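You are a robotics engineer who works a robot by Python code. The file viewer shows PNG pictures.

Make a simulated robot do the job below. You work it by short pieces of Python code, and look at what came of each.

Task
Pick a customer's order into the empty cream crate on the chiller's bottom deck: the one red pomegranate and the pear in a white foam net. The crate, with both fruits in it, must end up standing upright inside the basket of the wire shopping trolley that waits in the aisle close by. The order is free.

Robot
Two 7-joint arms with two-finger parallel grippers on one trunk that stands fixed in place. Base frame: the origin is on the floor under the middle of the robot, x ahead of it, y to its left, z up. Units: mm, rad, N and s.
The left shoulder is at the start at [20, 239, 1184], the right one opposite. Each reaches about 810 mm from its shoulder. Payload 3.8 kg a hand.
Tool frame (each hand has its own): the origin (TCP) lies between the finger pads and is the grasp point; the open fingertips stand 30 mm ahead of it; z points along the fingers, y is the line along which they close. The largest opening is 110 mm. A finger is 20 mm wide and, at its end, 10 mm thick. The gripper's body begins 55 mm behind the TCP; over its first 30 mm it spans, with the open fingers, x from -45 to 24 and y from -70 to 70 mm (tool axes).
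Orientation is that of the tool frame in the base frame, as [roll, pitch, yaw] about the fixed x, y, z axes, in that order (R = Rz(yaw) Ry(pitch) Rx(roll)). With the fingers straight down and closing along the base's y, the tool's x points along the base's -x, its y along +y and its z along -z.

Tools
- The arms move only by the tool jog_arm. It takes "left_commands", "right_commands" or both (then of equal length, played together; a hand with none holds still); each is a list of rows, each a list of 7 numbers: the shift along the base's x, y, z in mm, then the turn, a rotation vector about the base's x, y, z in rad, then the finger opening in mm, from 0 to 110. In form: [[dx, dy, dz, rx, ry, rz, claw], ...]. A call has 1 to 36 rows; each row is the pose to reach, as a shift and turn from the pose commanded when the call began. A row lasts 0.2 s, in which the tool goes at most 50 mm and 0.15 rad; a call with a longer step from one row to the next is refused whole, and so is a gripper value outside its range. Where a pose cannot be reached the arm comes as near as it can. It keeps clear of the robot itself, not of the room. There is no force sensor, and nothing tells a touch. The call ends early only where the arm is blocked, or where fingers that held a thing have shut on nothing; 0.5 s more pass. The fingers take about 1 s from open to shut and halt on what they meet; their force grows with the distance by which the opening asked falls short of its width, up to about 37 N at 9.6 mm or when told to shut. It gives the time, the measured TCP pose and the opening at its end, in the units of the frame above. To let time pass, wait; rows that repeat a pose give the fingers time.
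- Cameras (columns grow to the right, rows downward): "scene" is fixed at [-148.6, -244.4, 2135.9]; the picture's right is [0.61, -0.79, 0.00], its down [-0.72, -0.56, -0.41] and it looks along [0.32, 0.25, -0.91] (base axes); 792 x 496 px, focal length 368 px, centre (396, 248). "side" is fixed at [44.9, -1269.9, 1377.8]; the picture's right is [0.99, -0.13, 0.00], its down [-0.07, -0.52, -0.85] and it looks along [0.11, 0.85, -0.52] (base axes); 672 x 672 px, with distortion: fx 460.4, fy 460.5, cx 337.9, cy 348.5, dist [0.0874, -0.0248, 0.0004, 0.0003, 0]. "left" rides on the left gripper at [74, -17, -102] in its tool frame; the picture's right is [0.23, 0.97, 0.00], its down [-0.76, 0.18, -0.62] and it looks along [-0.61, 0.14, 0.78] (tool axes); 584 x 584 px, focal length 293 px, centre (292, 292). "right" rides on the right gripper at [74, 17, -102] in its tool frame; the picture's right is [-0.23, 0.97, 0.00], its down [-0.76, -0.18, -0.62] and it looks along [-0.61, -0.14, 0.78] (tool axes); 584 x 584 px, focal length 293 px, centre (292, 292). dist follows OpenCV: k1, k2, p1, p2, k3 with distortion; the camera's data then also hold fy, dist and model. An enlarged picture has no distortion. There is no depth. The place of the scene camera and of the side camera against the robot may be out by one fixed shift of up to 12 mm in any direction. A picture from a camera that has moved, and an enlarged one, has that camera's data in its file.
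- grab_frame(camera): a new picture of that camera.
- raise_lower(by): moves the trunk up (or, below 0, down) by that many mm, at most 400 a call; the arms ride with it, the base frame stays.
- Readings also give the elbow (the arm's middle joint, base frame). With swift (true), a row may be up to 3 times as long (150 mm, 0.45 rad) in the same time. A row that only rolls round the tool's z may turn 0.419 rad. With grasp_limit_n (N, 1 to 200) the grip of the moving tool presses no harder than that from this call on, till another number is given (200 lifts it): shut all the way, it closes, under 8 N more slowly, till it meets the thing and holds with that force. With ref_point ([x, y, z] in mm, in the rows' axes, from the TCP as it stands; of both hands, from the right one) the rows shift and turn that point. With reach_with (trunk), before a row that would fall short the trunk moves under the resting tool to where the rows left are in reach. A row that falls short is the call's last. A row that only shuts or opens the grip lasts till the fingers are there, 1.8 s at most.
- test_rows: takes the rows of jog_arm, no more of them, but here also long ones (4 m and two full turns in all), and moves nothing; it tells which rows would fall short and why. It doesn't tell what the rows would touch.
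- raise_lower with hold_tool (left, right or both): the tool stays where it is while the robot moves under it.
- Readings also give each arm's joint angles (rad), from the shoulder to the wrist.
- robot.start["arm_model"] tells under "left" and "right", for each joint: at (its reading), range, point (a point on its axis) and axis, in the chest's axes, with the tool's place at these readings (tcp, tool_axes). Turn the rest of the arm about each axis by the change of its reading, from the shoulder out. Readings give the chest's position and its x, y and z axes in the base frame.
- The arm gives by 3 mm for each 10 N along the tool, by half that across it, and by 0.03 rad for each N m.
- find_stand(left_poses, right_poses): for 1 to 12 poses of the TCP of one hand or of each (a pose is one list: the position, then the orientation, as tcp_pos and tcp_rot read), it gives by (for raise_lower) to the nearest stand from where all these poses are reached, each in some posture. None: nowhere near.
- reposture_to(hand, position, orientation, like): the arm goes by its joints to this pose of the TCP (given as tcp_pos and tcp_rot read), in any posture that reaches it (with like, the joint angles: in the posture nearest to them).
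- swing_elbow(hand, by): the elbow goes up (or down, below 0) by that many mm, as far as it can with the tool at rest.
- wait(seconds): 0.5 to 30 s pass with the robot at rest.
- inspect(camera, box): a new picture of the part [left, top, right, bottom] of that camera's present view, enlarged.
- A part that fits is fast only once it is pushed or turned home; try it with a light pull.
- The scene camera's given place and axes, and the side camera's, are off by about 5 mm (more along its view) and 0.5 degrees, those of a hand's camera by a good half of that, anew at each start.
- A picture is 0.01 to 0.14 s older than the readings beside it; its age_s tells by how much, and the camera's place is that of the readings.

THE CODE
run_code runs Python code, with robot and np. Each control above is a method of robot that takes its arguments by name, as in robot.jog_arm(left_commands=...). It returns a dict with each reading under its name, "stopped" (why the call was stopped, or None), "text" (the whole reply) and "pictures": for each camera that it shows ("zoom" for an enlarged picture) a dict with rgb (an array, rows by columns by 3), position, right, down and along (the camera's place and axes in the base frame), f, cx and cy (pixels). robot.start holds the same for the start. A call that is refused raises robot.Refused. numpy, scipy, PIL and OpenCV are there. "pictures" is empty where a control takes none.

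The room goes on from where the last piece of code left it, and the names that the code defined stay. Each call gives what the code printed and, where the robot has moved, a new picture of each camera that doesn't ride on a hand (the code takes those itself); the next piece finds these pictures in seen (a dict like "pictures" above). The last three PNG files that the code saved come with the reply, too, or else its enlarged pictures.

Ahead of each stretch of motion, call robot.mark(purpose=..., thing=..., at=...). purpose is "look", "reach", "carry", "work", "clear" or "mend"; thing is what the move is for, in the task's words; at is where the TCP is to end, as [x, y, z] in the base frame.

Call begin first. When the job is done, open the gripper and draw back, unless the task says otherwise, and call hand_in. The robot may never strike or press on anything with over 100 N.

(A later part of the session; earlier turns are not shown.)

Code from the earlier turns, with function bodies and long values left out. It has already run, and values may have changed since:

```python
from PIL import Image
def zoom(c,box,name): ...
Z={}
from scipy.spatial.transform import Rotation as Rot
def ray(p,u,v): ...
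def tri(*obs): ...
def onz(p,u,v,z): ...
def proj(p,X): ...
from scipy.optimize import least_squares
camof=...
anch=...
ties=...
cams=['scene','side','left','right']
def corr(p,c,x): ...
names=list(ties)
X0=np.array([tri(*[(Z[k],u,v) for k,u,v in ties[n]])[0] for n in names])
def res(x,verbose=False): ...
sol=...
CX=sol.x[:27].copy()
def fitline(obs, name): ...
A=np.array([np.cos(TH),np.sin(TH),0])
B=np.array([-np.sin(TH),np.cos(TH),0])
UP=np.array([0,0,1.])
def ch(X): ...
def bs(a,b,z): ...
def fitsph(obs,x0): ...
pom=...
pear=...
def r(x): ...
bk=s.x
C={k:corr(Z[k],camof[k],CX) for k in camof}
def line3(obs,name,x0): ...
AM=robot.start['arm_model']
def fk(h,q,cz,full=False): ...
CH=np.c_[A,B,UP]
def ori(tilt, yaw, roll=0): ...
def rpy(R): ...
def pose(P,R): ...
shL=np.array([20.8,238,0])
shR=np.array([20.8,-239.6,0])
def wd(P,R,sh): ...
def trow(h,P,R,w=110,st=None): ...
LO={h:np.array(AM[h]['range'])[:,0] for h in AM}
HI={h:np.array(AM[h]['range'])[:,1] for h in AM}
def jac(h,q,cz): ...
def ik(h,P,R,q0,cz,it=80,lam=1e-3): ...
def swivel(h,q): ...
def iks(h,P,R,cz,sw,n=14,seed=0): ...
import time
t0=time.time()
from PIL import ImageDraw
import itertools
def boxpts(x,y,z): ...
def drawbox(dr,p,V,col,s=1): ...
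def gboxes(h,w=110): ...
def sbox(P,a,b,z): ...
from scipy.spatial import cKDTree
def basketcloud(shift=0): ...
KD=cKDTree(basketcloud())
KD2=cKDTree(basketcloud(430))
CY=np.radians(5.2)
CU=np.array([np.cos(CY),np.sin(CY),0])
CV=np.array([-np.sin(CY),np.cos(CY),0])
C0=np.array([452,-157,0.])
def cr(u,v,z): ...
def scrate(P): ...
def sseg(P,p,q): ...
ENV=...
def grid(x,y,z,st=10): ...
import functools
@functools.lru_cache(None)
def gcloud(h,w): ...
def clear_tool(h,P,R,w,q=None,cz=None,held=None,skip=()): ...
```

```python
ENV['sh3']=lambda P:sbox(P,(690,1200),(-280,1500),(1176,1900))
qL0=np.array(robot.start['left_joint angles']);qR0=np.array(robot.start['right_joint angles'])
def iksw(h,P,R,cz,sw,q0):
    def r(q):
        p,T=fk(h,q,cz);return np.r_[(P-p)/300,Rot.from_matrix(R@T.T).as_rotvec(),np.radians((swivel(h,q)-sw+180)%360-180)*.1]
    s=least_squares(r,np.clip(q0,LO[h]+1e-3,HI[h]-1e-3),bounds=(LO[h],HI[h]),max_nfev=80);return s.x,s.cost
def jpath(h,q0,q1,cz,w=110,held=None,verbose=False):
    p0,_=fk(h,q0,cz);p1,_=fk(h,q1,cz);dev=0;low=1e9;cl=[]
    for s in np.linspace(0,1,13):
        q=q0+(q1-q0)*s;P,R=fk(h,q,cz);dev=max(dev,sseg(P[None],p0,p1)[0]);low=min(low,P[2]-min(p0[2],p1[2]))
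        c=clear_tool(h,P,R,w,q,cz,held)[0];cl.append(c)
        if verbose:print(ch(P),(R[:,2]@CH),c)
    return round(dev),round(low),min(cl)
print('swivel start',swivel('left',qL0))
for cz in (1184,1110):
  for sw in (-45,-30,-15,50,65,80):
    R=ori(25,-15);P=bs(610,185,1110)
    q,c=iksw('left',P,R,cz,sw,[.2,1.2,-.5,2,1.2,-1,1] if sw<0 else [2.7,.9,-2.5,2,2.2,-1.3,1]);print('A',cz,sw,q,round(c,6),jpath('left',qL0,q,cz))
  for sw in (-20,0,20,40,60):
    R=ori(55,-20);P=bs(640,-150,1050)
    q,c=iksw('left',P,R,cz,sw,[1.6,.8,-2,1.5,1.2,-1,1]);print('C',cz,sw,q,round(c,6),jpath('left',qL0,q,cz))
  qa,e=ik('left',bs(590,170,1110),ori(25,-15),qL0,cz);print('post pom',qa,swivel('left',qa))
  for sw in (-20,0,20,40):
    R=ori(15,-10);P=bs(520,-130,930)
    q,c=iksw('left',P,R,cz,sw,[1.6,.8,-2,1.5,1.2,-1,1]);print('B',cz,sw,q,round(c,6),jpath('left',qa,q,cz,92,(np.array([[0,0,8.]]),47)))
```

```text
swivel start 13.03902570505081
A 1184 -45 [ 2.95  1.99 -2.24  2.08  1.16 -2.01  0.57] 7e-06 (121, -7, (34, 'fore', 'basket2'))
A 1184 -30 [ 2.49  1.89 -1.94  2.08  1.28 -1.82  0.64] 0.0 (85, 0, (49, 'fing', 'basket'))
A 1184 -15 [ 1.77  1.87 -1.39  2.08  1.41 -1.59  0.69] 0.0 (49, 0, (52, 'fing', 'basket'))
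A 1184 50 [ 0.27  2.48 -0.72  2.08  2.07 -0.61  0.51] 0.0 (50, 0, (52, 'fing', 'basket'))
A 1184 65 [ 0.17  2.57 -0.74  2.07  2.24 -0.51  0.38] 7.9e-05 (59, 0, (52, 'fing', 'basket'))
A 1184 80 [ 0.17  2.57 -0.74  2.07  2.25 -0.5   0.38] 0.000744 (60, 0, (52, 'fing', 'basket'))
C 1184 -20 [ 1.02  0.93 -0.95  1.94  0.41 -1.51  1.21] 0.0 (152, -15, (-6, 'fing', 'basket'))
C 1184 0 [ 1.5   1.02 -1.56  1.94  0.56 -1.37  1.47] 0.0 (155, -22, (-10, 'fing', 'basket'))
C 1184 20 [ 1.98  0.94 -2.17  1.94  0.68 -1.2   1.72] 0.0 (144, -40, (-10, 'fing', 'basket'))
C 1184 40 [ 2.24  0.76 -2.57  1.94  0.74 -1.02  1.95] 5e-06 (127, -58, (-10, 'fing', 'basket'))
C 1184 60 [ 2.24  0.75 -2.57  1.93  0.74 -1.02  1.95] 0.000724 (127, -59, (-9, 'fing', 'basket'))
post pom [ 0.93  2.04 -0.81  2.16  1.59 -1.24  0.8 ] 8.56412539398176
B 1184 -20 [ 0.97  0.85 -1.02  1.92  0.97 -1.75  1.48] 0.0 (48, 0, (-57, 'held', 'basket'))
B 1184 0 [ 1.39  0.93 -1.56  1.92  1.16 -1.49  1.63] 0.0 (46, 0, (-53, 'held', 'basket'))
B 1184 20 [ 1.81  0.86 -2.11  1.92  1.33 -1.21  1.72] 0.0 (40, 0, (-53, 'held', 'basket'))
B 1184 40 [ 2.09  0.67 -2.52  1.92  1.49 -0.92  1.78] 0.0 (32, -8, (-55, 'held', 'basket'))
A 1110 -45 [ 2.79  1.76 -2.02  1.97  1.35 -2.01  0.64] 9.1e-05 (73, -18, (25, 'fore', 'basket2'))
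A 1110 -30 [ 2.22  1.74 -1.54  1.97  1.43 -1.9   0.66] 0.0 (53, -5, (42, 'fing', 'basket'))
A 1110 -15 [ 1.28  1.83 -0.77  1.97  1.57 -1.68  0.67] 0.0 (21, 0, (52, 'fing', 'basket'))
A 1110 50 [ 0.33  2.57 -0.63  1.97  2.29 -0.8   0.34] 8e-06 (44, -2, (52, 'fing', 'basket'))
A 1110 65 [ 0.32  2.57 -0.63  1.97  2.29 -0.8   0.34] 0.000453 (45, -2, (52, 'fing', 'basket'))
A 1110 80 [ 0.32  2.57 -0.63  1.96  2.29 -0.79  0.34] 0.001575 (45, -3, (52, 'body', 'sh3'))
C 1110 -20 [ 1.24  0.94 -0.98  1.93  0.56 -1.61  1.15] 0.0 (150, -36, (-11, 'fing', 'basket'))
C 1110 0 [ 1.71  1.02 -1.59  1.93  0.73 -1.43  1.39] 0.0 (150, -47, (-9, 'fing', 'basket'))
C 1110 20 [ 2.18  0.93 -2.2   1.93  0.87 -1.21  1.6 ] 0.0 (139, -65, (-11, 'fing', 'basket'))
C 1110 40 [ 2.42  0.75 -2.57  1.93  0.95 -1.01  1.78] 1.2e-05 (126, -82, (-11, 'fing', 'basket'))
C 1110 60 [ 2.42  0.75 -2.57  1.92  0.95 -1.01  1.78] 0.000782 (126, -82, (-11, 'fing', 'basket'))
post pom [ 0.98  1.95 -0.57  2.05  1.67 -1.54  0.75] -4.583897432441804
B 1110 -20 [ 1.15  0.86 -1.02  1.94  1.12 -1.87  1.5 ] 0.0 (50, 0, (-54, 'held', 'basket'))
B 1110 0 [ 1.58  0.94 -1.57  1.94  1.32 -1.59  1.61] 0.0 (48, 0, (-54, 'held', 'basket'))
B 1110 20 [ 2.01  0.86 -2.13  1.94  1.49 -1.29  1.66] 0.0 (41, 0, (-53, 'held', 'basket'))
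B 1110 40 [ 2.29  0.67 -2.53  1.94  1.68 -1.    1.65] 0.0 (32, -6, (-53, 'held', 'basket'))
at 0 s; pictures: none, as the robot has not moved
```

```python
from scipy.spatial.transform import Slerp
def simpath(h,q,cz,wps,w=110,held=None,step=25,verbose=True,skip=()):
    P,R=fk(h,q,cz);q=np.array(q)
    for P1,R1 in wps:
        n=int(max(np.linalg.norm(P1-P)/step,np.linalg.norm(Rot.from_matrix(R1@R.T).as_rotvec())/.1))+1
        sl=Slerp([0,1],Rot.from_matrix([R,R1]));cl=[]
        for s in np.linspace(0,1,n+1)[1:]:
            q,e=ik(h,P+(P1-P)*s,sl(s).as_matrix(),q,cz);cl+=clear_tool(h,P+(P1-P)*s,sl(s).as_matrix(),w,q,cz,held,skip)[:1]
        P,R=P1,R1
        if verbose:print(ch(P),q,'sw',round(swivel(h,q)),'err',round(e*1000,1),min(cl))
    return q
simpath('left',qL0,1184,[(pear[:3],ori(60,-25))])
Rp=ori(25,-15)
wps=[(bs(610,185,1110),Rp),(pom[:3]-8*Rp[:,2],Rp),(bs(635,170,1090),Rp),(bs(520,40,1100),Rp),(bs(500,-110,1000),ori(15,0)),(bs(540,-140,720),ori(10,5)),(bs(500,-130,950),ori(20,-5)),(bs(640,-150,1040),ori(55,-20)),(bs(800,-200,980),ori(55,-20))]
simpath('left',qL0,1184,wps)
for n in range(3,len(wps)+1):
    print(n,robot.test_rows(left_commands=[trow('left',P,R) for P,R in wps[:n]])['text'])
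```

```text
[ 859.1 -219.7  947.8] [-1.15  2.57  0.37  0.82  0.71 -0.25  2.08] sw 57 err 395.4 (-68, 'wrist', 'sh3')
[ 610.  185. 1110.] [ 0.93  2.03 -0.83  2.08  1.6  -1.23  0.72] sw 8 err 0.0 (52, 'fing', 'basket')
[688.3 166.9 995.6] [ 0.81  1.76 -0.98  1.81  1.38 -1.03  0.71] sw 12 err 0.0 (13, 'fing', 'basket')
[ 635.  170. 1090.] [ 0.9   1.92 -0.83  2.    1.52 -1.23  0.74] sw 7 err 0.0 (17, 'body', 'sh2')
[ 520.   40. 1100.] [ 0.89  1.47 -0.51  2.37  1.36 -1.79  1.31] sw -14 err 0.1 (41, 'fing', 'basket')
[ 500. -110. 1000.] [ 1.01  0.84 -0.87  2.04  1.06 -2.01  1.7 ] sw -26 err 0.0 (21, 'elbow', 'basket')
[ 540. -140.  720.] [ 0.71  0.62 -1.06  1.36  0.75 -1.36  1.53] sw -22 err 0.0 (7, 'fing', 'crate')
[ 500. -130.  950.] [ 0.95  0.81 -0.97  2.02  0.87 -1.89  1.63] sw -23 err 0.0 (10, 'fing', 'crate')
[ 640. -150. 1040.] [ 1.07  0.96 -1.05  1.93  0.42 -1.48  1.27] sw -16 err 0.0 (17, 'elbow', 'basket')
[ 800. -200.  980.] [ 1.17  0.67 -1.09  1.04  0.44 -0.94  0.97] sw -20 err 0.0 (7, 'fing', 'wall')
3 every row is in reach
4 every row is in reach
5 every row is in reach
6 every row is in reach
7 every row is in reach
8 every row is in reach
9 every row is in reach
at 0 s; pictures: scene, side
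```

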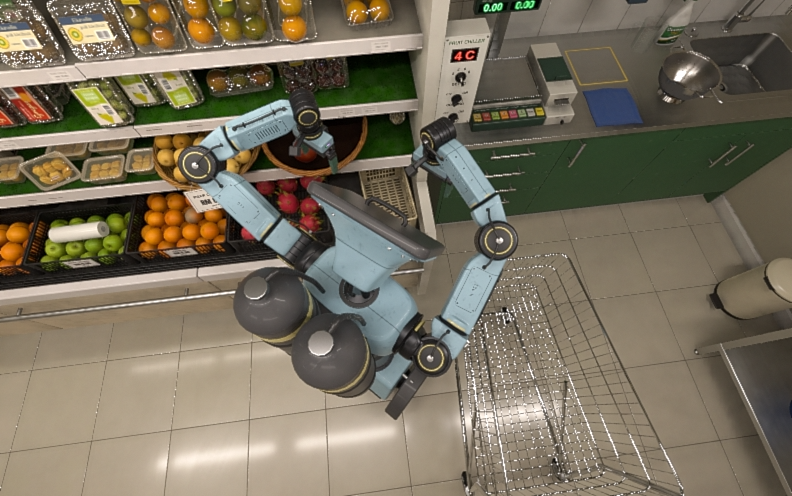

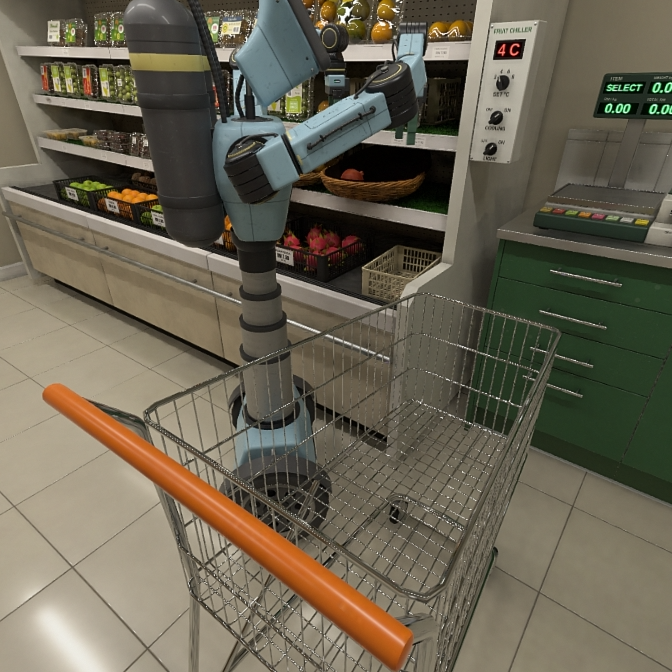

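```python
from scipy.ndimage import gaussian_filter1d
ST=dict(robot.start)
CMD={h:(np.array(ST[h+'_tcp_pos'],float),Rot.from_euler('xyz',ST[h+'_tcp_rot']).as_matrix(),110.) for h in('left','right')}
def plan(h,wps,v=40,wv=.12,rnd=15,n=None,start=None):
    # wps: (P,R,w); rounded corners, eased start and end
    P,R,w=start or CMD[h];R0=R;pts=[np.r_[P,0,0,0,w]];L=[0]
    for P1,R1,w1 in wps:
        L.append(L[-1]+max(np.linalg.norm(P1-P),np.linalg.norm(Rot.from_matrix(R1@R.T).as_rotvec())*v/wv,1e-3))
        pts.append(np.r_[P1,Rot.from_matrix(R1@R0.T).as_rotvec(),w1]);P,R=P1,R1
    pts=np.array(pts);L=np.array(L);m=int(L[-1])+2;s=np.linspace(0,L[-1],m)
    D=np.array([np.interp(s,L,pts[:,k]) for k in range(7)]).T
    if rnd and len(wps)>1:
        E=np.vstack([2*D[0]-D[:0:-1],D,2*D[-1]-D[-2::-1]]);D=gaussian_filter1d(E,rnd,axis=0,mode='nearest')[m-1:2*m-1]
    if n is None:n=int(np.ceil(L[-1]/v+2))
    k=np.arange(n);wt=np.minimum(1,np.minimum((k+1)/2.5,(n-k)/3.2));u=np.cumsum(wt)/wt.sum()*L[-1]
    X=np.array([np.interp(u,s,D[:,k]) for k in range(7)]).T
    return [(x[:3],Rot.from_rotvec(x[3:6]).as_matrix()@R0,float(np.clip(x[6],0,110))) for x in X]
def rows(h,tr):
    P,R,_=CMD[h];return [[float(v) for v in(*(p-P),*Rot.from_matrix(r@R.T).as_rotvec(),w)] for p,r,w in tr]
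def check(h,tr,held=None,skip=(),q=None,cz=None,every=1,k=2):
    q=np.array(ST[h+'_joint angles'] if q is None else q);cz=cz or ST['chest position'][2];worst=[]
    for i,(P,R,w) in enumerate(tr):
        q,e=ik(h,P,R,q,cz);c=clear_tool(h,P,R,w,q,cz,held,skip)[:k];worst+=c
        if every and(i%every==0 or i==len(tr)-1):print(i,ch(P),q,'sw',round(swivel(h,q)),'e',round(e*1000,1),c)
    print('worst',sorted(worst)[:3]);return q
def show(r):
    global ST
    ST.update({k:v for k,v in r.items() if k!='pictures'});print(r['text']);print('stopped:',r['stopped'])
    for h in CMD:
        Rm=Rot.from_euler('xyz',ST[h+'_tcp_rot']).as_matrix()
        print(h,'ch',ch(ST[h+'_tcp_pos']),'err',ch(ST[h+'_tcp_pos']-CMD[h][0]),np.degrees(Rot.from_matrix(Rm@CMD[h][1].T).as_rotvec()@CH),'elbow',ch(ST[h+'_elbow']))
def go(left=None,right=None,**kw):
    a={h+'_commands':rows(h,t) for h,t in(('left',left),('right',right)) if t}
    r=robot.jog_arm(**a,**kw)
    if left:CMD['left']=left[-1]
    if right:CMD['right']=right[-1]
    show(r);return r
HC={}
for h in('left','right'):
    i=cams.index(h);Rs=Rot.from_euler('xyz',robot.start[h+'_tcp_rot']).as_matrix();HC[h]=(Rs.T@CX[6*i:6*i+3],Rs.T@CX[6*i+3:6*i+6])
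RAW={}
def snap(c,name,box=None,scale=2,gamma=1):
    p=robot.inspect(camera=c,box=box)['pictures']['zoom'] if box else robot.grab_frame(camera=c)['pictures'][c]
    if c in HC:
        Rm=Rot.from_euler('xyz',ST[c+'_tcp_rot']).as_matrix();q=dict(p);q['position']=p['position']+Rm@HC[c][0];Rc=Rot.from_rotvec(Rm@HC[c][1]).as_matrix()
        for k in('right','down','along'):q[k]=Rc@p[k]
        RAW[name]=(p,np.array(ST[c+'_tcp_pos']),Rm,ST[c+'_width'])
    else:q=corr(p,c,CX)
    C[name]=q;im=Image.fromarray((255*(p['rgb']/255.)**gamma).astype('uint8'))
    im.resize((int(im.width*scale),int(im.height*scale)),Image.LANCZOS).save(name+'.png');return q
Rp=ori(24,-15);Ppre=bs(628,182,1098)
tr=plan('left',[(bs(575,170,1170),ori(18,-22),110),(Ppre,Rp,110)],rnd=30)
check('left',tr,every=3)
robot.mark(purpose='reach',thing='red pomegranate',at=[float(v) for v in pom[:3]-8*Rp[:,2]])
go(left=tr)
snap('left','p1');snap('scene','p1s',[260,110,360,172],1)
```

```text
0 [ 465.1   81.3 1236.3] [ 0.24  2.08  0.27  2.04  2.25 -1.74  0.58] sw 10 e 0.0 [(167, 'body', 'sh3'), (168, 'fing', 'sh3')]
3 [ 537.8  139.8 1192.2] [ 0.8   1.85 -0.29  2.05  1.86 -1.77  0.65] sw -8 e 0.0 [(107, 'fing', 'sh3'), (108, 'body', 'sh3')]
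6 [ 607.6  177.2 1125.5] [ 0.95  1.97 -0.76  2.03  1.65 -1.37  0.66] sw 3 e 0.0 [(51, 'body', 'sh3'), (61, 'fing', 'sh2')]
8 [ 628.  182. 1098.] [ 0.94  1.96 -0.85  2.01  1.56 -1.26  0.7 ] sw 7 e 0.0 [(36, 'body', 'sh3'), (47, 'fing', 'basket')]
worst [(36, 'body', 'sh3'), (40, 'body', 'sh3'), (47, 'fing', 'basket')]
clock: 2.2
left_tcp_pos: [317.9, 572.3, 1098.3]
left_tcp_rot: [-3.14, 0.415, -2.618]
left_width: 109.8
left_joint angles: [0.831, 1.988, -0.785, 2.002, 1.599, -1.208, 0.698]
left_elbow: [-50.0, 540.8, 1275.8]
right_tcp_pos: [417.4, 57.7, 1230.9]
right_tcp_rot: [3.141, 0.0, 3.141]
right_width: 109.8
right_joint angles: [1.983, -0.024, -1.37, 1.166, -1.25, 1.892, -1.855]
right_elbow: [308.1, -202.5, 1321.0]
left joints allow a turn about the tool's z of: [3.665, -2.269]
trunk travel left (down, up): [-281.0, 289.0]
chest position: [1.0, -0.7, 1183.7]
chest axes: [[1.0, 0.0001, -0.0002], [-0.0001, 1.0, -0.0001], [0.0002, 0.0001, 1.0]]
stopped: None
left ch [ 629.5  179.9 1098.3] err [ 1.5 -2.1  0.3] [-0.02  0.24 -0.04] elbow [ 347.   417.8 1275.8]
right ch [ 335.9 -254.3 1230.9] err [ 0.2 -0.1  0. ] [0. 0. 0.] elbow [  74.7 -361.  1321. ]
at 2 s; pictures: scene, side, p1.png, p1s.png
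```

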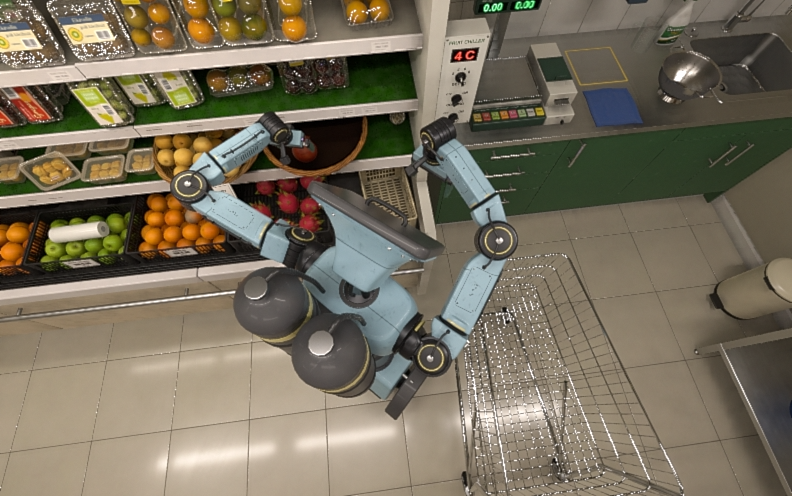

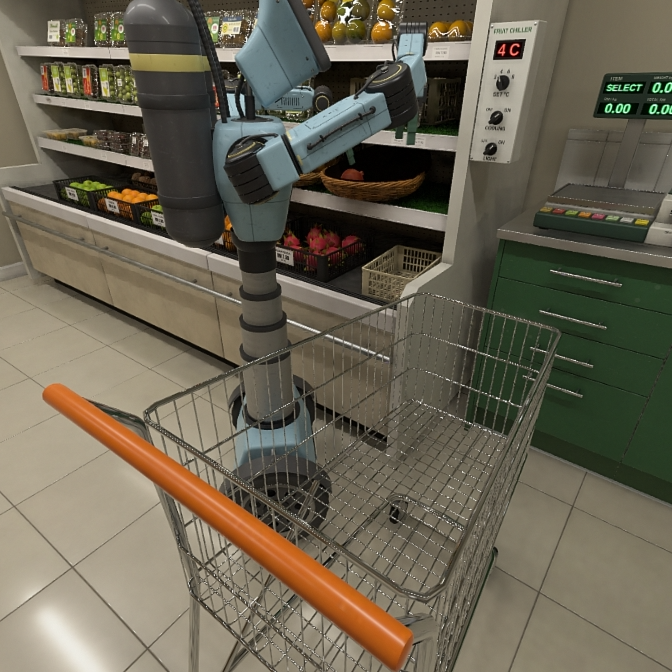

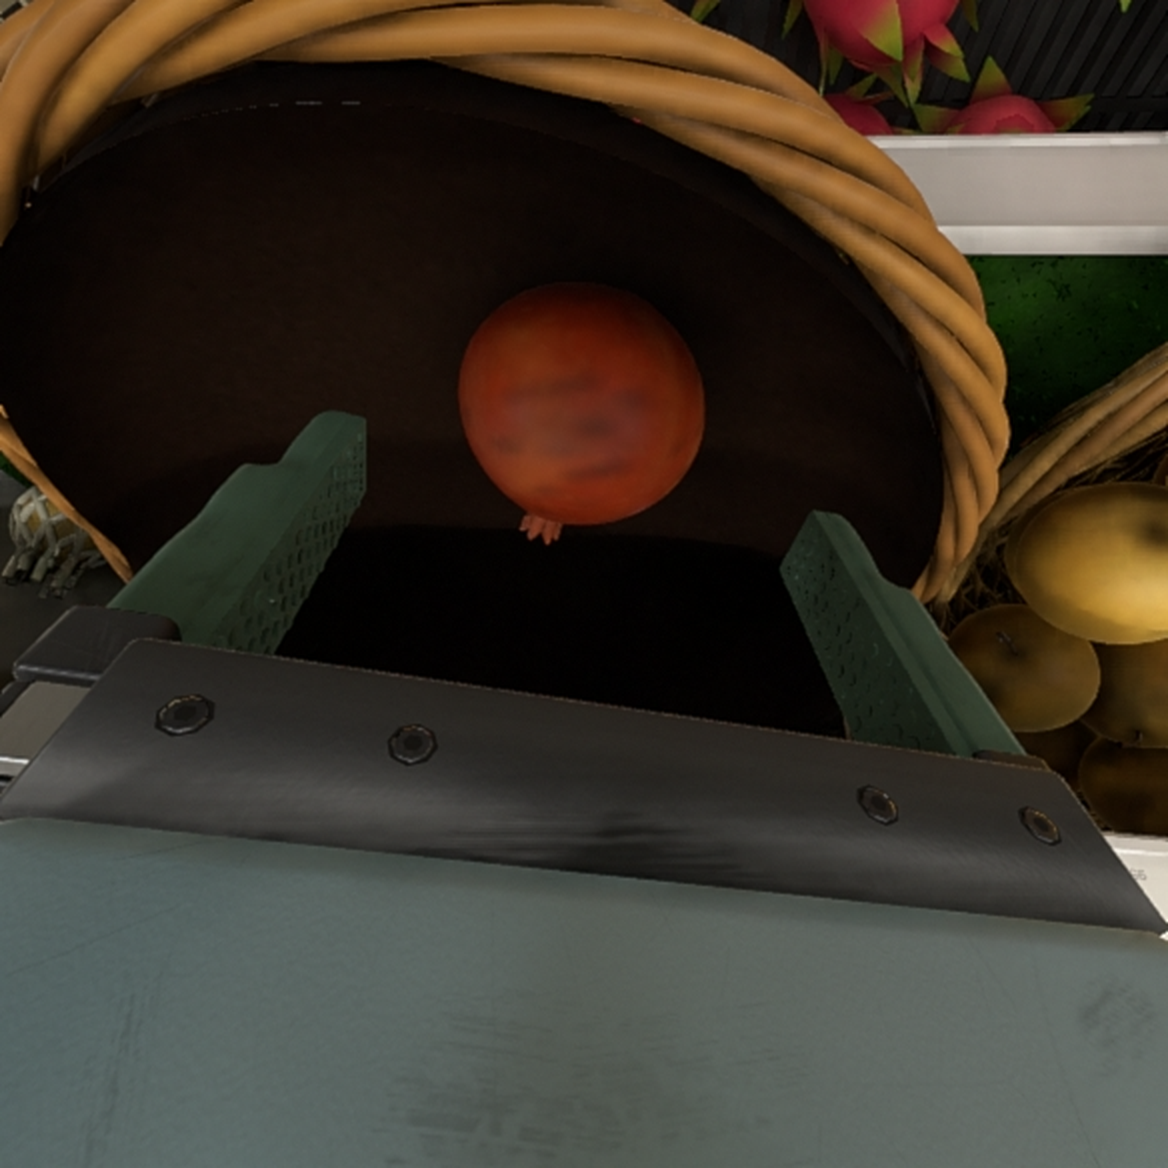

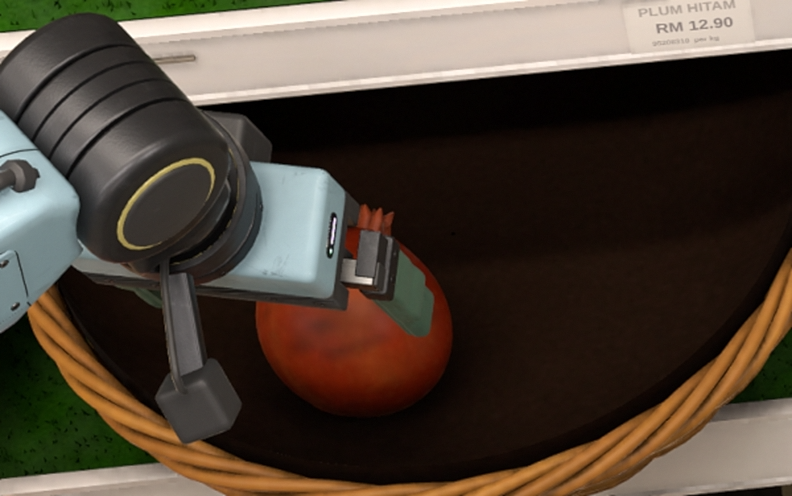

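```python
o1=[('p1',u/2,v/2) for u,v in [(459,395),(475,335),(520,295),(580,281),(640,298),(687,345),(704,410),(688,468),(640,512),(585,525),(510,502),(474,455)]]
o2=[('p1s',256,315),('p1s',275,372),('p1s',320,408),('p1s',365,417),('p1s',420,396),('p1s',452,335),('p1s',435,275)]
o3=[('j',157,285),('j',175,250),('j',220,233),('j',265,249),('j',290,296)]
o4=[('l2',136,275),('l2',160,205),('l2',230,147),('l2',310,129),('l2',400,155),('l2',460,220),('l2',469,280),('l2',430,355),('l2',350,410)]
pom2=fitsph(o1+o2+o3+o4,pom);fitsph(o1+o3,pom)
def overlay(name,clouds,out,scale=2,gamma=.7):
    p=C[name];im=Image.fromarray((255*(p['rgb']/255.)**gamma).astype('uint8'));im=im.resize((int(im.width*scale),int(im.height*scale)),Image.LANCZOS);dr=ImageDraw.Draw(im)
    for V,col in clouds:
        V=np.atleast_2d(V);V=V[(V-p['position'])@p['along']>10]
        for u,v in proj(p,V)*scale:dr.ellipse([u-1.3,v-1.3,u+1.3,v+1.3],fill=col)
    im.save(out+'.png')
def ln(p,q,n=60):return np.linspace(p,q,n)@CH.T
def tips(h):
    Rm=Rot.from_euler('xyz',ST[h+'_tcp_rot']).as_matrix();w=ST[h+'_width']
    return boxpts((-10,10),(-w/2-10,-w/2,w/2,w/2+10),(30,))@Rm.T+ST[h+'_tcp_pos']
overlay('p1',[(basketcloud()[:400]@CH.T,'cyan'),(ln((663,-280,934),(663,500,934)),'red'),(ln((648,-280,881),(648,500,881)),'red'),(ln((706,-280,1129),(706,500,1129)),'red'),(tips('left'),'yellow'),(pom2[:3],'yellow'),(pear[:3],'red')],'ov')
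snap('left','p1z',[0,225,80,305],1,.7);
```

```text
[372.4 608.1 987.6  46.5] [693.3 166.7 987.6] [ 0.8  1.4 -0.1 -1.  -0.8  0.7  2.3  2.7  1.1 -0.3 -0.  -0.5 -0.7 -1.9 -2.7 -1.9 -0.3  1.7  1.1 -0.9  1.  -0.6 -1.2 -1.7  1.   1.1  0.6  0.5  0.3  1.2  1.
 -1.7 -2. ]
[372.  608.7 987.5  46.7] [693.5 167.4 987.5] [ 1.4  1.9  0.1 -1.1 -1.2 -0.1  1.4  1.9  0.5 -0.5  0.2 -0.  -1.6  0.5 -0.8 -1.1 -1.3]
at 2 s; pictures: ov.png, p1z.png
```

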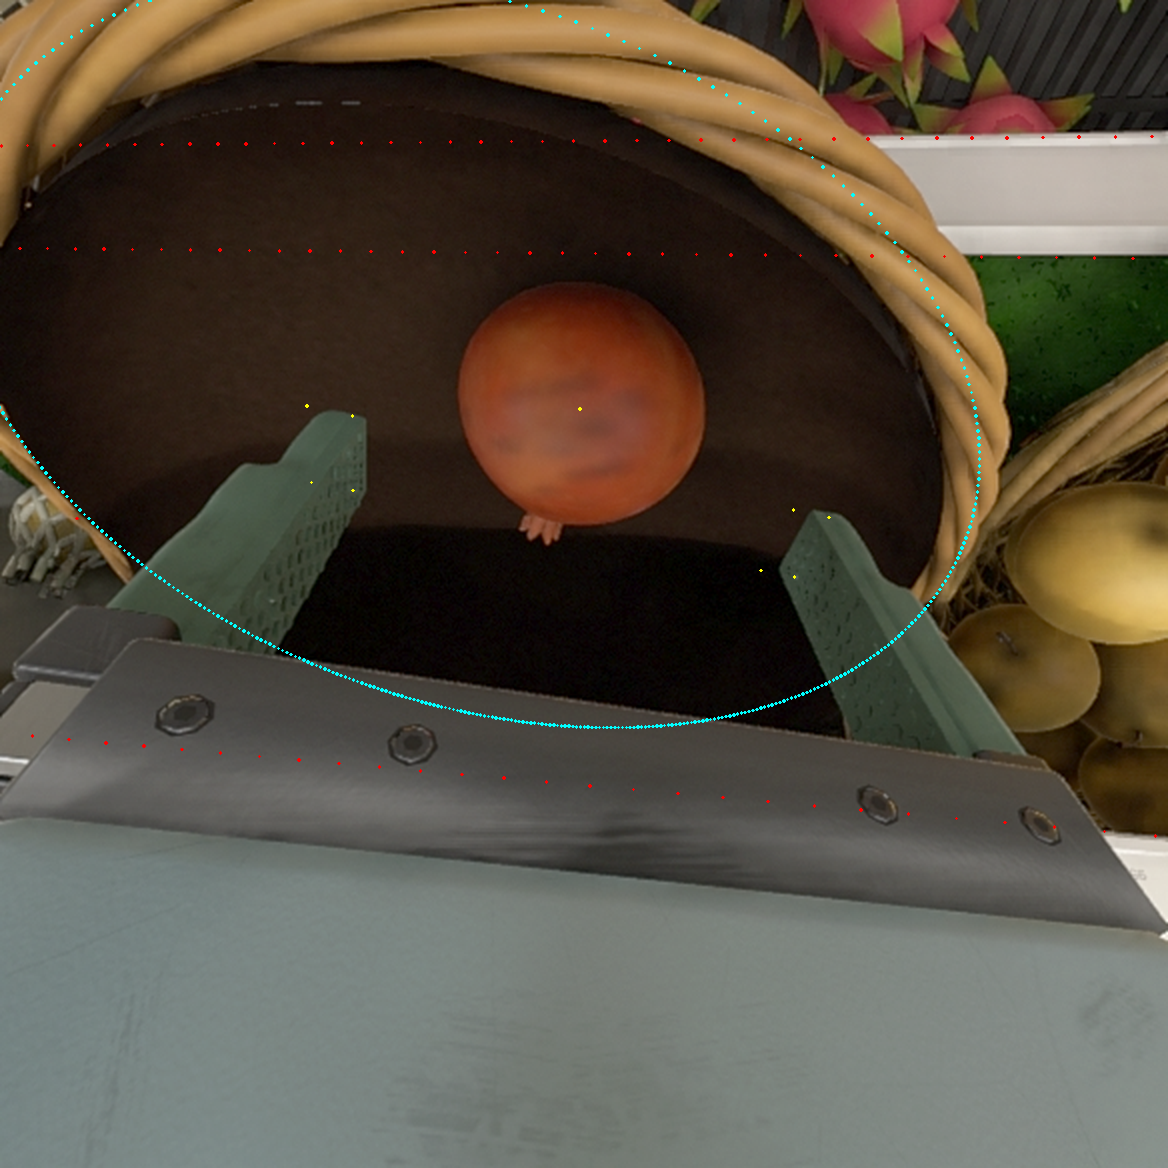

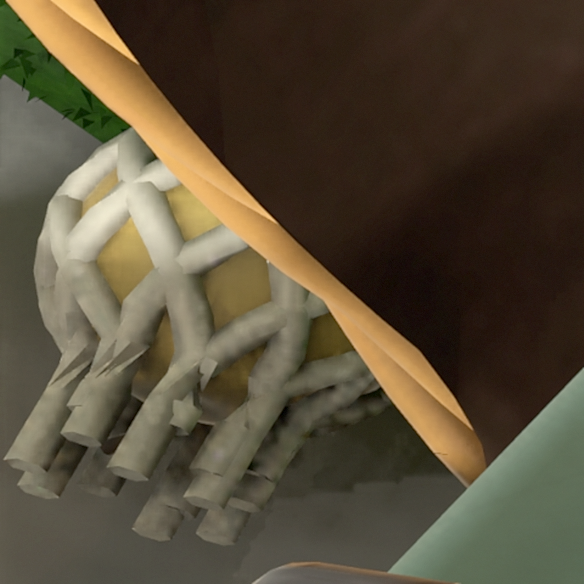

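```python
for h,k,pts in (('left','L',[((10,-55),(366,418)),((-10,-55),(366,492)),((10,55),(813,511)),((-10,55),(780,569))]),('right','R',[((10,-55),(378,513)),((-10,-55),(408,570)),((10,55),(815,421)),((-10,55),(813,492))])):
    Rs=Rot.from_euler('xyz',robot.start[h+'_tcp_rot']).as_matrix()
    for (x,y),(u,v) in pts:anch.append((Rs@[x,y,30]+robot.start[h+'_tcp_pos'],[(k,u/2,v/2)]))
ties['wi']=ties['wi'][:3]
sol=least_squares(res,sol.x,x_scale=np.r_[np.tile([1,1,1,.001,.001,.001],4),np.ones(3+X0.size)],loss='soft_l1')
res(sol.x,True);print((sol.x[:24].reshape(4,6)*[1,1,1,1000,1000,1000]),sol.x[24:27])
CX=sol.x[:27].copy()
for k in camof:C[k]=corr(Z[k],camof[k],CX)
for h in('left','right'):
    i=cams.index(h);Rs=Rot.from_euler('xyz',robot.start[h+'_tcp_rot']).as_matrix();HC[h]=(Rs.T@CX[6*i:6*i+3],Rs.T@CX[6*i+3:6*i+6])
snap('left','p1');snap('scene','p1s',[260,110,360,172],1);snap('left','p1z',[0,225,80,305],1,.7)
pom2=fitsph(o1+o2+o3+o4,pom);fitsph(o1+o3,pom)
op=[('k',264,300),('k',275,370),('k',320,420),('k',385,437),('k',450,412),('k',495,360),('k',505,300),('r2',402,400),('r2',420,358),('r2',470,329),('r2',520,323),('r2',580,347),('p1z',34,270),('p1z',50,195),('p1z',115,137),('p1z',50,350)]
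pear=fitsph(op,pear)
for i,n in enumerate(names):print(n,ch(sol.x[27+3*i:30+3*i]))
overlay('p1',[(basketcloud()[:400]@CH.T,'cyan'),(ln((663,-280,934),(663,500,934)),'red'),(ln((648,-280,881),(648,500,881)),'red'),(ln((706,-280,1129),(706,500,1129)),'red'),(tips('left'),'yellow'),(pom2[:3],'yellow'),(pear[:3],'red')],'ov')
import os
for f in('p1s.png','p1z.png','p1.png'):os.remove(f)
```

```text
anch d [ 417.2   -7.4 1200.9] [0.4 0.4]
anch g [ 417.2   -7.4 1200.9] [ 1.1 -0.4]
anch d [ 417.2  112.6 1200.9] [ 0.3 -0.1]
anch i [ 270.   308.1 1212.6] [-0.5 -0.3]
anch i [ 270.   428.  1212.6] [-0.7  0.9]
anch L [ 260.1  318.1 1212.6] [ 0.1 -0.5]
anch L [ 280.1  318.1 1212.6] [ 0.1 -0.1]
anch L [ 259.9  428.1 1212.6] [-0.4 -0.1]
anch L [ 279.9  428.1 1212.6] [-0.6  0.7]
anch R [ 407.2    2.6 1200.9] [-0.1 -0.7]
anch R [ 427.2    2.6 1200.9] [ 0.3 -0.1]
anch R [ 407.2  112.6 1200.9] [-0.2 -0.6]
anch R [ 427.2  112.6 1200.9] [ 0. -0.]
wi f [641.9 248.6 778.4] [ 0.3 -0.6]
wi g [641.9 248.6 778.4] [ 0.7 -0.2]
wi l1 [641.9 248.6 778.4] [ 0.5 -1.2]
wo f [672.1 218.1 777.4] [0.1 0.3]
wo g [672.1 218.1 777.4] [-0.6  0.4]
wo l1 [672.1 218.1 777.4] [-0.4  0.2]
wo r1 [672.1 218.1 777.4] [0.3 0.4]
ci f [463.3  72.5 778.4] [-1.4 -0.1]
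ci h [463.3  72.5 778.4] [ 0.  -1.1]
ci l1 [463.3  72.5 778.4] [ 0.9 -0.5]
ci R [463.3  72.5 778.4] [-2.5  1.1]
co f [493.6  41.1 779.1] [-1.3  0. ]
co h [493.6  41.1 779.1] [0.3 0.5]
co l1 [493.6  41.1 779.1] [0.3 2.2]
co R [493.6  41.1 779.1] [-0.4 -0. ]
di f [429.3  36.7 728.8] [1.2 0.2]
di L [429.3  36.7 728.8] [-0.9 -0.2]
di R [429.3  36.7 728.8] [ 1.4 -0.8]
do f [459.7   5.5 728.5] [-0.1  0. ]
do L [459.7   5.5 728.5] [-0.1 -0.4]
do R [459.7   5.5 728.5] [0.4 0.4]
FL r1 [356.6 273.4 763. ] [-0.   0.2]
FL l1 [356.6 273.4 763. ] [ 0.1 -0.3]
FL f [356.6 273.4 763. ] [ 0.1 -0.1]
FR r1 [506.1 146.6 763.9] [ 0.6 -0.6]
FR h [506.1 146.6 763.9] [0.4 0.7]
FR f [506.1 146.6 763.9] [ 0.9 -0.3]
rail L [415.4  27.2 520.2] [0.2 0.4]
rail R [415.4  27.2 520.2] [-1.1  0.2]
rail h [415.4  27.2 520.2] [-1.  0.]
lab1 c [ 513.6  482.  1147.8] [ 0. -0.]
lab1 d [ 513.6  482.  1147.8] [-0.  0.]
lab2 c [ 571.3  426.4 1146.9] [ 0.4 -0.4]
lab2 d [ 571.3  426.4 1146.9] [-0.5  0.2]
[[-0.77 -1.91  4.16  0.46  3.51 -1.56]
 [ 2.68  0.43 -1.29 -1.2  -1.48 -6.68]
 [-0.22 -0.95 -5.07  1.73  2.71  0.67]
 [-1.96 -0.74 -1.92 -3.66 -2.26  0.02]] [ 3.52 -2.87  4.56]
[370.6 604.7 989.2  45.8] [689.7 165.6 989.2] [ 0.5  0.8 -0.8 -1.8 -1.5  0.   1.8  2.4  1.1 -0.2  0.  -0.6  0.8 -0.9 -2.3 -2.1 -0.9  1.3  1.2 -0.6  1.1 -0.6 -1.1 -1.1  2.   2.1  1.3  1.   0.3  0.8  0.4
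 -2.2 -2.2]
[370.4 605.5 989.6  45.7] [690.  166.3 989.6] [ 1.3  1.8  0.1 -1.1 -1.3 -0.2  1.2  1.7  0.4 -0.7  0.1 -0.1 -1.   0.6 -1.  -1.1 -0.7]
[760.3 450.2 950.6  33.1] [ 855.9 -219.3  950.6] [-1.5  0.   0.5  0.2 -0.8 -0.4 -1.   1.   1.3  1.1  1.3 -1.1 -0.2 -1.  -2.4  3. ]
wi [ 629.7 -278.1  778.4]
wo [ 629.5 -321.   777.4]
ci [ 378.8 -276.3  778.4]
co [ 378.1 -319.9  779.1]
di [ 329.5 -277.6  728.8]
do [ 328.9 -321.2  728.5]
FL [445.5 -58.8 763. ]
FR [ 461.5 -254.2  763.9]
rail [ 313.  -274.5  520.2]
lab1 [ 704.   -22.3 1147.8]
lab2 [ 705.5 -102.5 1146.9]
at 2 s; pictures: ov.png
```

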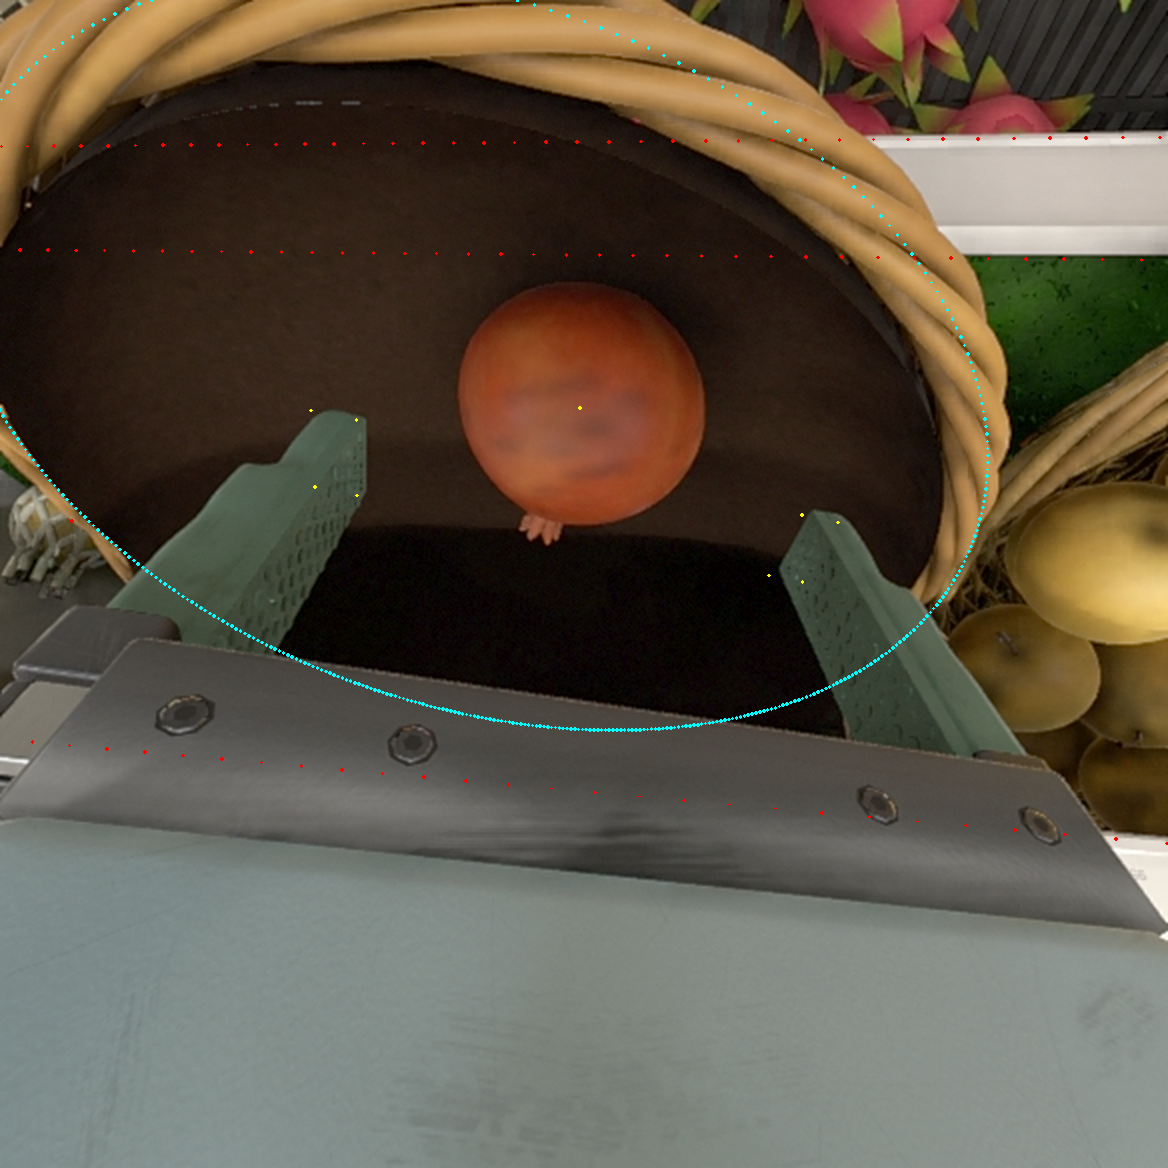

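```python
def camtcp(name,h):
    p,P,Rm,w=RAW[name];return p['position']-Rm@[74,-17 if h=='left' else 17,-102]
print(ch(camtcp('p1','left')),ch(CMD['left'][0]))
Pg=bs(689.5,166.5,989.5)-4*Rp[:,2]
tr=plan('left',[(Pg-60*Rp[:,2],Rp,110),(Pg,Rp,110)],v=28,rnd=12)
tr+=[(Pg,Rp,0.)]
check('left',tr[:-1],every=2,k=3)
go(left=tr,grasp_limit_n=22)
snap('left','p2',scale=1.3);snap('side','p2s',[315,130,427,242],1);print(ch(camtcp('p2','left')),ch(CMD['left'][0]))
```

```text
[ 629.6  180.6 1098.7] [ 628.  182. 1098.]
0 [ 633.6  180.6 1090.3] [ 0.82  1.98 -0.8   1.99  1.58 -1.19  0.7 ] sw 11 e 0.0 [(34, 'body', 'sh3'), (42, 'body', 'sh2'), (44, 'fing', 'basket')]
2 [ 658.6  174.6 1055.3] [ 0.78  1.89 -0.84  1.92  1.51 -1.13  0.7 ] sw 11 e 0.0 [(17, 'body', 'sh2'), (25, 'body', 'sh3'), (41, 'fing', 'basket')]
4 [ 679.   169.3 1013.8] [ 0.74  1.81 -0.89  1.84  1.43 -1.06  0.7 ] sw 13 e 0.0 [(14, 'body', 'sh2'), (26, 'fing', 'basket'), (29, 'wrist', 'sh3')]
6 [687.9 166.9 993.2] [ 0.72  1.76 -0.91  1.8   1.4  -1.03  0.7 ] sw 13 e 0.2 [(10, 'fing', 'basket'), (18, 'cam', 'basket'), (21, 'wrist', 'sh3')]
worst [(10, 'fing', 'basket'), (14, 'body', 'sh2'), (15, 'body', 'sh2')]
clock: 5.1
left_tcp_pos: [368.6, 603.9, 992.9]
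left_tcp_rot: [-3.141, 0.419, -2.619]
left_width: 93.2
left_joint angles: [0.705, 1.763, -0.897, 1.803, 1.398, -1.026, 0.709]
left_elbow: [11.0, 559.0, 1225.5]
right_tcp_pos: [417.2, 57.7, 1230.9]
right_tcp_rot: [3.141, 0.0, 3.141]
right_width: 109.8
right_joint angles: [1.983, -0.026, -1.37, 1.166, -1.25, 1.892, -1.855]
right_elbow: [308.1, -202.5, 1321.0]
left joints allow a turn about the tool's z of: [3.665, -2.269]
trunk travel left (down, up): [-281.0, 289.0]
chest position: [0.8, -0.8, 1183.7]
chest axes: [[1.0, 0.0, 0.0], [0.0, 1.0, 0.0], [0.0, 0.0, 1.0]]
stopped: None
left ch [687.7 166.4 992.9] err [-0.3 -0.5 -0.3] [-0.03  0.   -0.07] elbow [ 403.1  387.5 1225.5]
right ch [ 335.8 -254.2 1230.9] err [0.1 0.1 0. ] [0. 0. 0.] elbow [  74.7 -361.  1321. ]
[688.6 164.8 992.6] [687.9 166.9 993.2]
at 5 s; pictures: scene, side, p2.png, p2s.png
```

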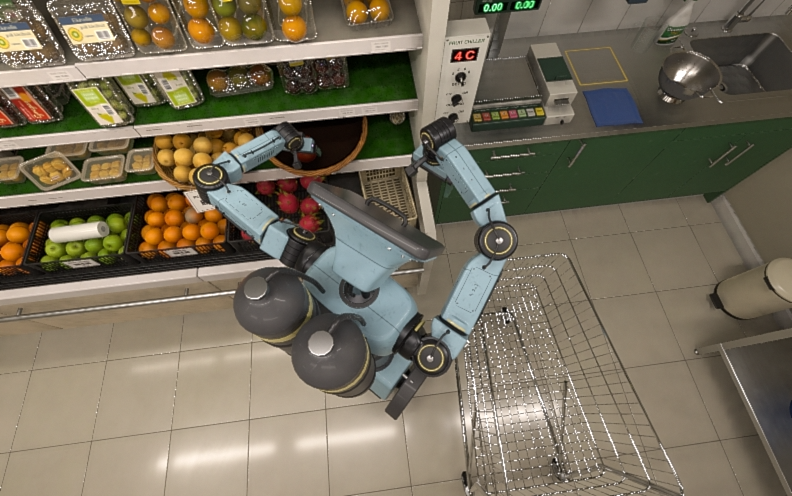

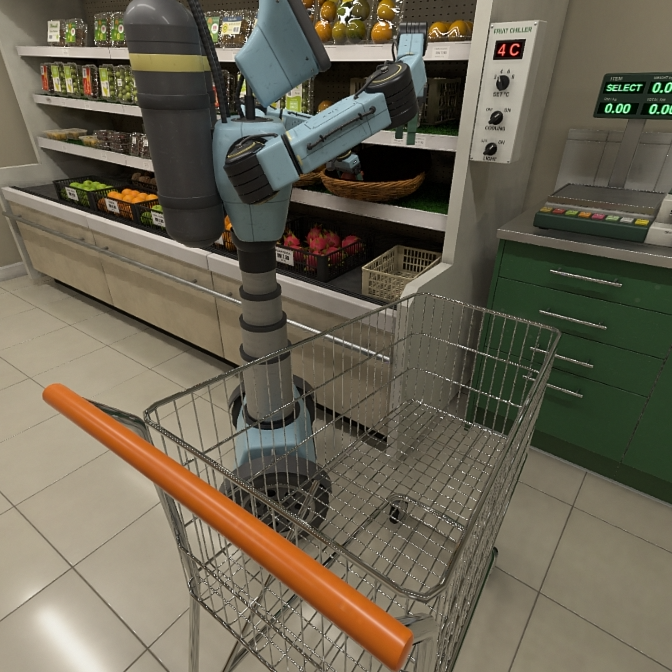

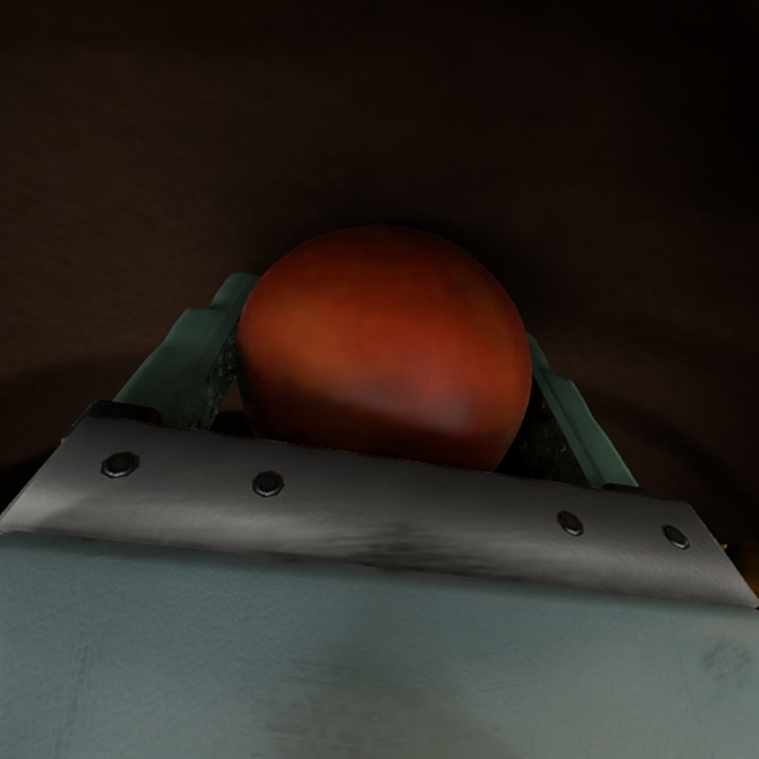

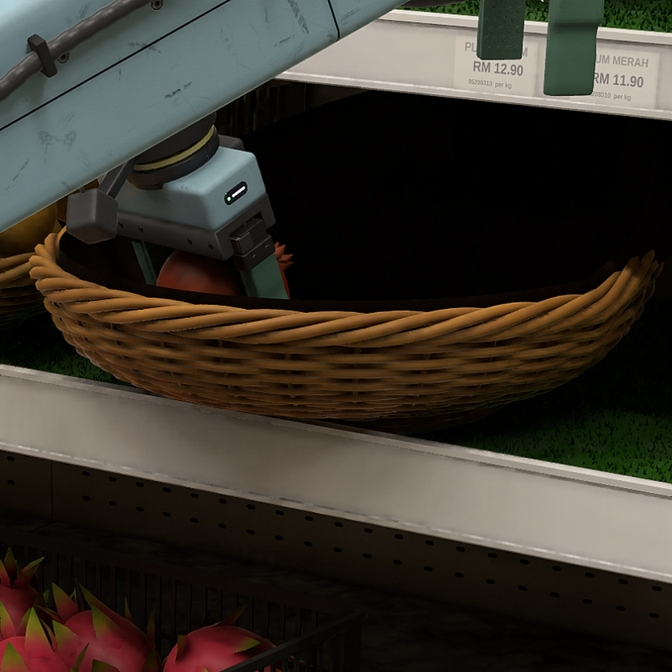

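```python
C0[:]=[450,-156.8,0]
heldp=(np.array([[0,0,4.]]),48)
CMD['left']=(CMD['left'][0],CMD['left'][1],0.)
def W(tr,w):return [(p,r,w) for p,r,_ in tr]
Rd=ori(14,2);Pd=bs(*cr(95,0,711))-4*Rd[:,2]
def quick(h,tr,q=None,cz=None):
    q=np.array(ST[h+'_joint angles'] if q is None else q);cz=cz or ST['chest position'][2];m=1e9;lim=9;em=0
    for P,R,w in tr:
        q,e=ik(h,P,R,q,cz);_,_,pts,_=fk(h,q,cz,True);m=min(m,KD.query(pts[3]@CH)[0]-12);lim=min(lim,(q-LO[h]).min(),(HI[h]-q).min());em=max(em,e)
    return round(m),round(lim,2),round(em*1000,1),round(swivel(h,q)),q
for a1,b1,z1 in [(560,40,1110),(600,20,1110),(560,40,1160),(520,60,1110)]:
  for tl,yw in [(24,-15),(35,-15),(35,10),(35,-35)]:
    tr=plan('left',[(Pg-50*Rp[:,2]-5*A,Rp,0),(bs(625,160,1100),Rp,0),(bs(a1,b1,z1),ori(tl,yw),0),(bs(530,-125,1020),ori(tl,yw),0),(bs(535,-148,850),ori(18,0),0),(Pd,Rd,0)],rnd=20)
    print(a1,b1,z1,tl,yw,len(tr),quick('left',tr))
```

```text
560 40 1110 24 -15 21 (82, np.float64(0.0), np.float64(0.2), -31, array([ 0.62,  0.55, -0.91,  1.34,  0.56, -1.4 ,  1.43]))
560 40 1110 35 -15 21 (85, np.float64(0.04), np.float64(0.1), -34, array([ 0.59,  0.53, -0.86,  1.34,  0.54, -1.41,  1.41]))
560 40 1110 35 10 22 (81, np.float64(0.0), np.float64(2.7), -6, array([ 0.91,  0.65, -1.44,  1.34,  0.85, -1.21,  1.66]))
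560 40 1110 35 -35 23 (91, np.float64(0.19), np.float64(0.2), -33, array([ 0.6 ,  0.54, -0.88,  1.34,  0.55, -1.41,  1.42]))
600 20 1110 24 -15 21 (82, np.float64(0.0), np.float64(0.2), -33, array([ 0.6 ,  0.54, -0.88,  1.34,  0.55, -1.4 ,  1.42]))
600 20 1110 35 -15 21 (85, np.float64(0.05), np.float64(0.2), -34, array([ 0.59,  0.53, -0.86,  1.34,  0.54, -1.41,  1.41]))
600 20 1110 35 10 22 (81, np.float64(0.0), np.float64(0.6), -7, array([ 0.89,  0.65, -1.4 ,  1.34,  0.83, -1.22,  1.64]))
600 20 1110 35 -35 23 (90, np.float64(0.25), np.float64(0.2), -32, array([ 0.61,  0.54, -0.88,  1.34,  0.55, -1.4 ,  1.42]))
560 40 1160 24 -15 22 (83, np.float64(0.0), np.float64(0.2), -26, array([ 0.67,  0.58, -1.01,  1.34,  0.63, -1.36,  1.48]))
560 40 1160 35 -15 22 (84, np.float64(0.0), np.float64(0.2), -33, array([ 0.6 ,  0.53, -0.86,  1.34,  0.54, -1.41,  1.41]))
560 40 1160 35 10 23 (82, np.float64(0.0), np.float64(13.6), 3, array([ 1.03,  0.66, -1.63,  1.34,  0.94, -1.13,  1.73]))
560 40 1160 35 -35 24 (92, np.float64(0.22), np.float64(0.1), -35, array([ 0.58,  0.52, -0.84,  1.34,  0.52, -1.42,  1.4 ]))
520 60 1110 24 -15 22 (82, np.float64(0.0), np.float64(0.2), -30, array([ 0.63,  0.56, -0.93,  1.34,  0.58, -1.39,  1.45]))
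520 60 1110 35 -15 22 (85, np.float64(0.01), np.float64(0.1), -34, array([ 0.59,  0.53, -0.85,  1.34,  0.53, -1.42,  1.4 ]))
520 60 1110 35 10 22 (81, np.float64(0.0), np.float64(13.2), -2, array([ 0.96,  0.66, -1.52,  1.34,  0.89, -1.18,  1.69]))
520 60 1110 35 -35 23 (91, np.float64(0.06), np.float64(0.2), -33, array([ 0.6 ,  0.53, -0.87,  1.34,  0.54, -1.41,  1.41]))
at 5 s; pictures: none, as the robot has not moved
```

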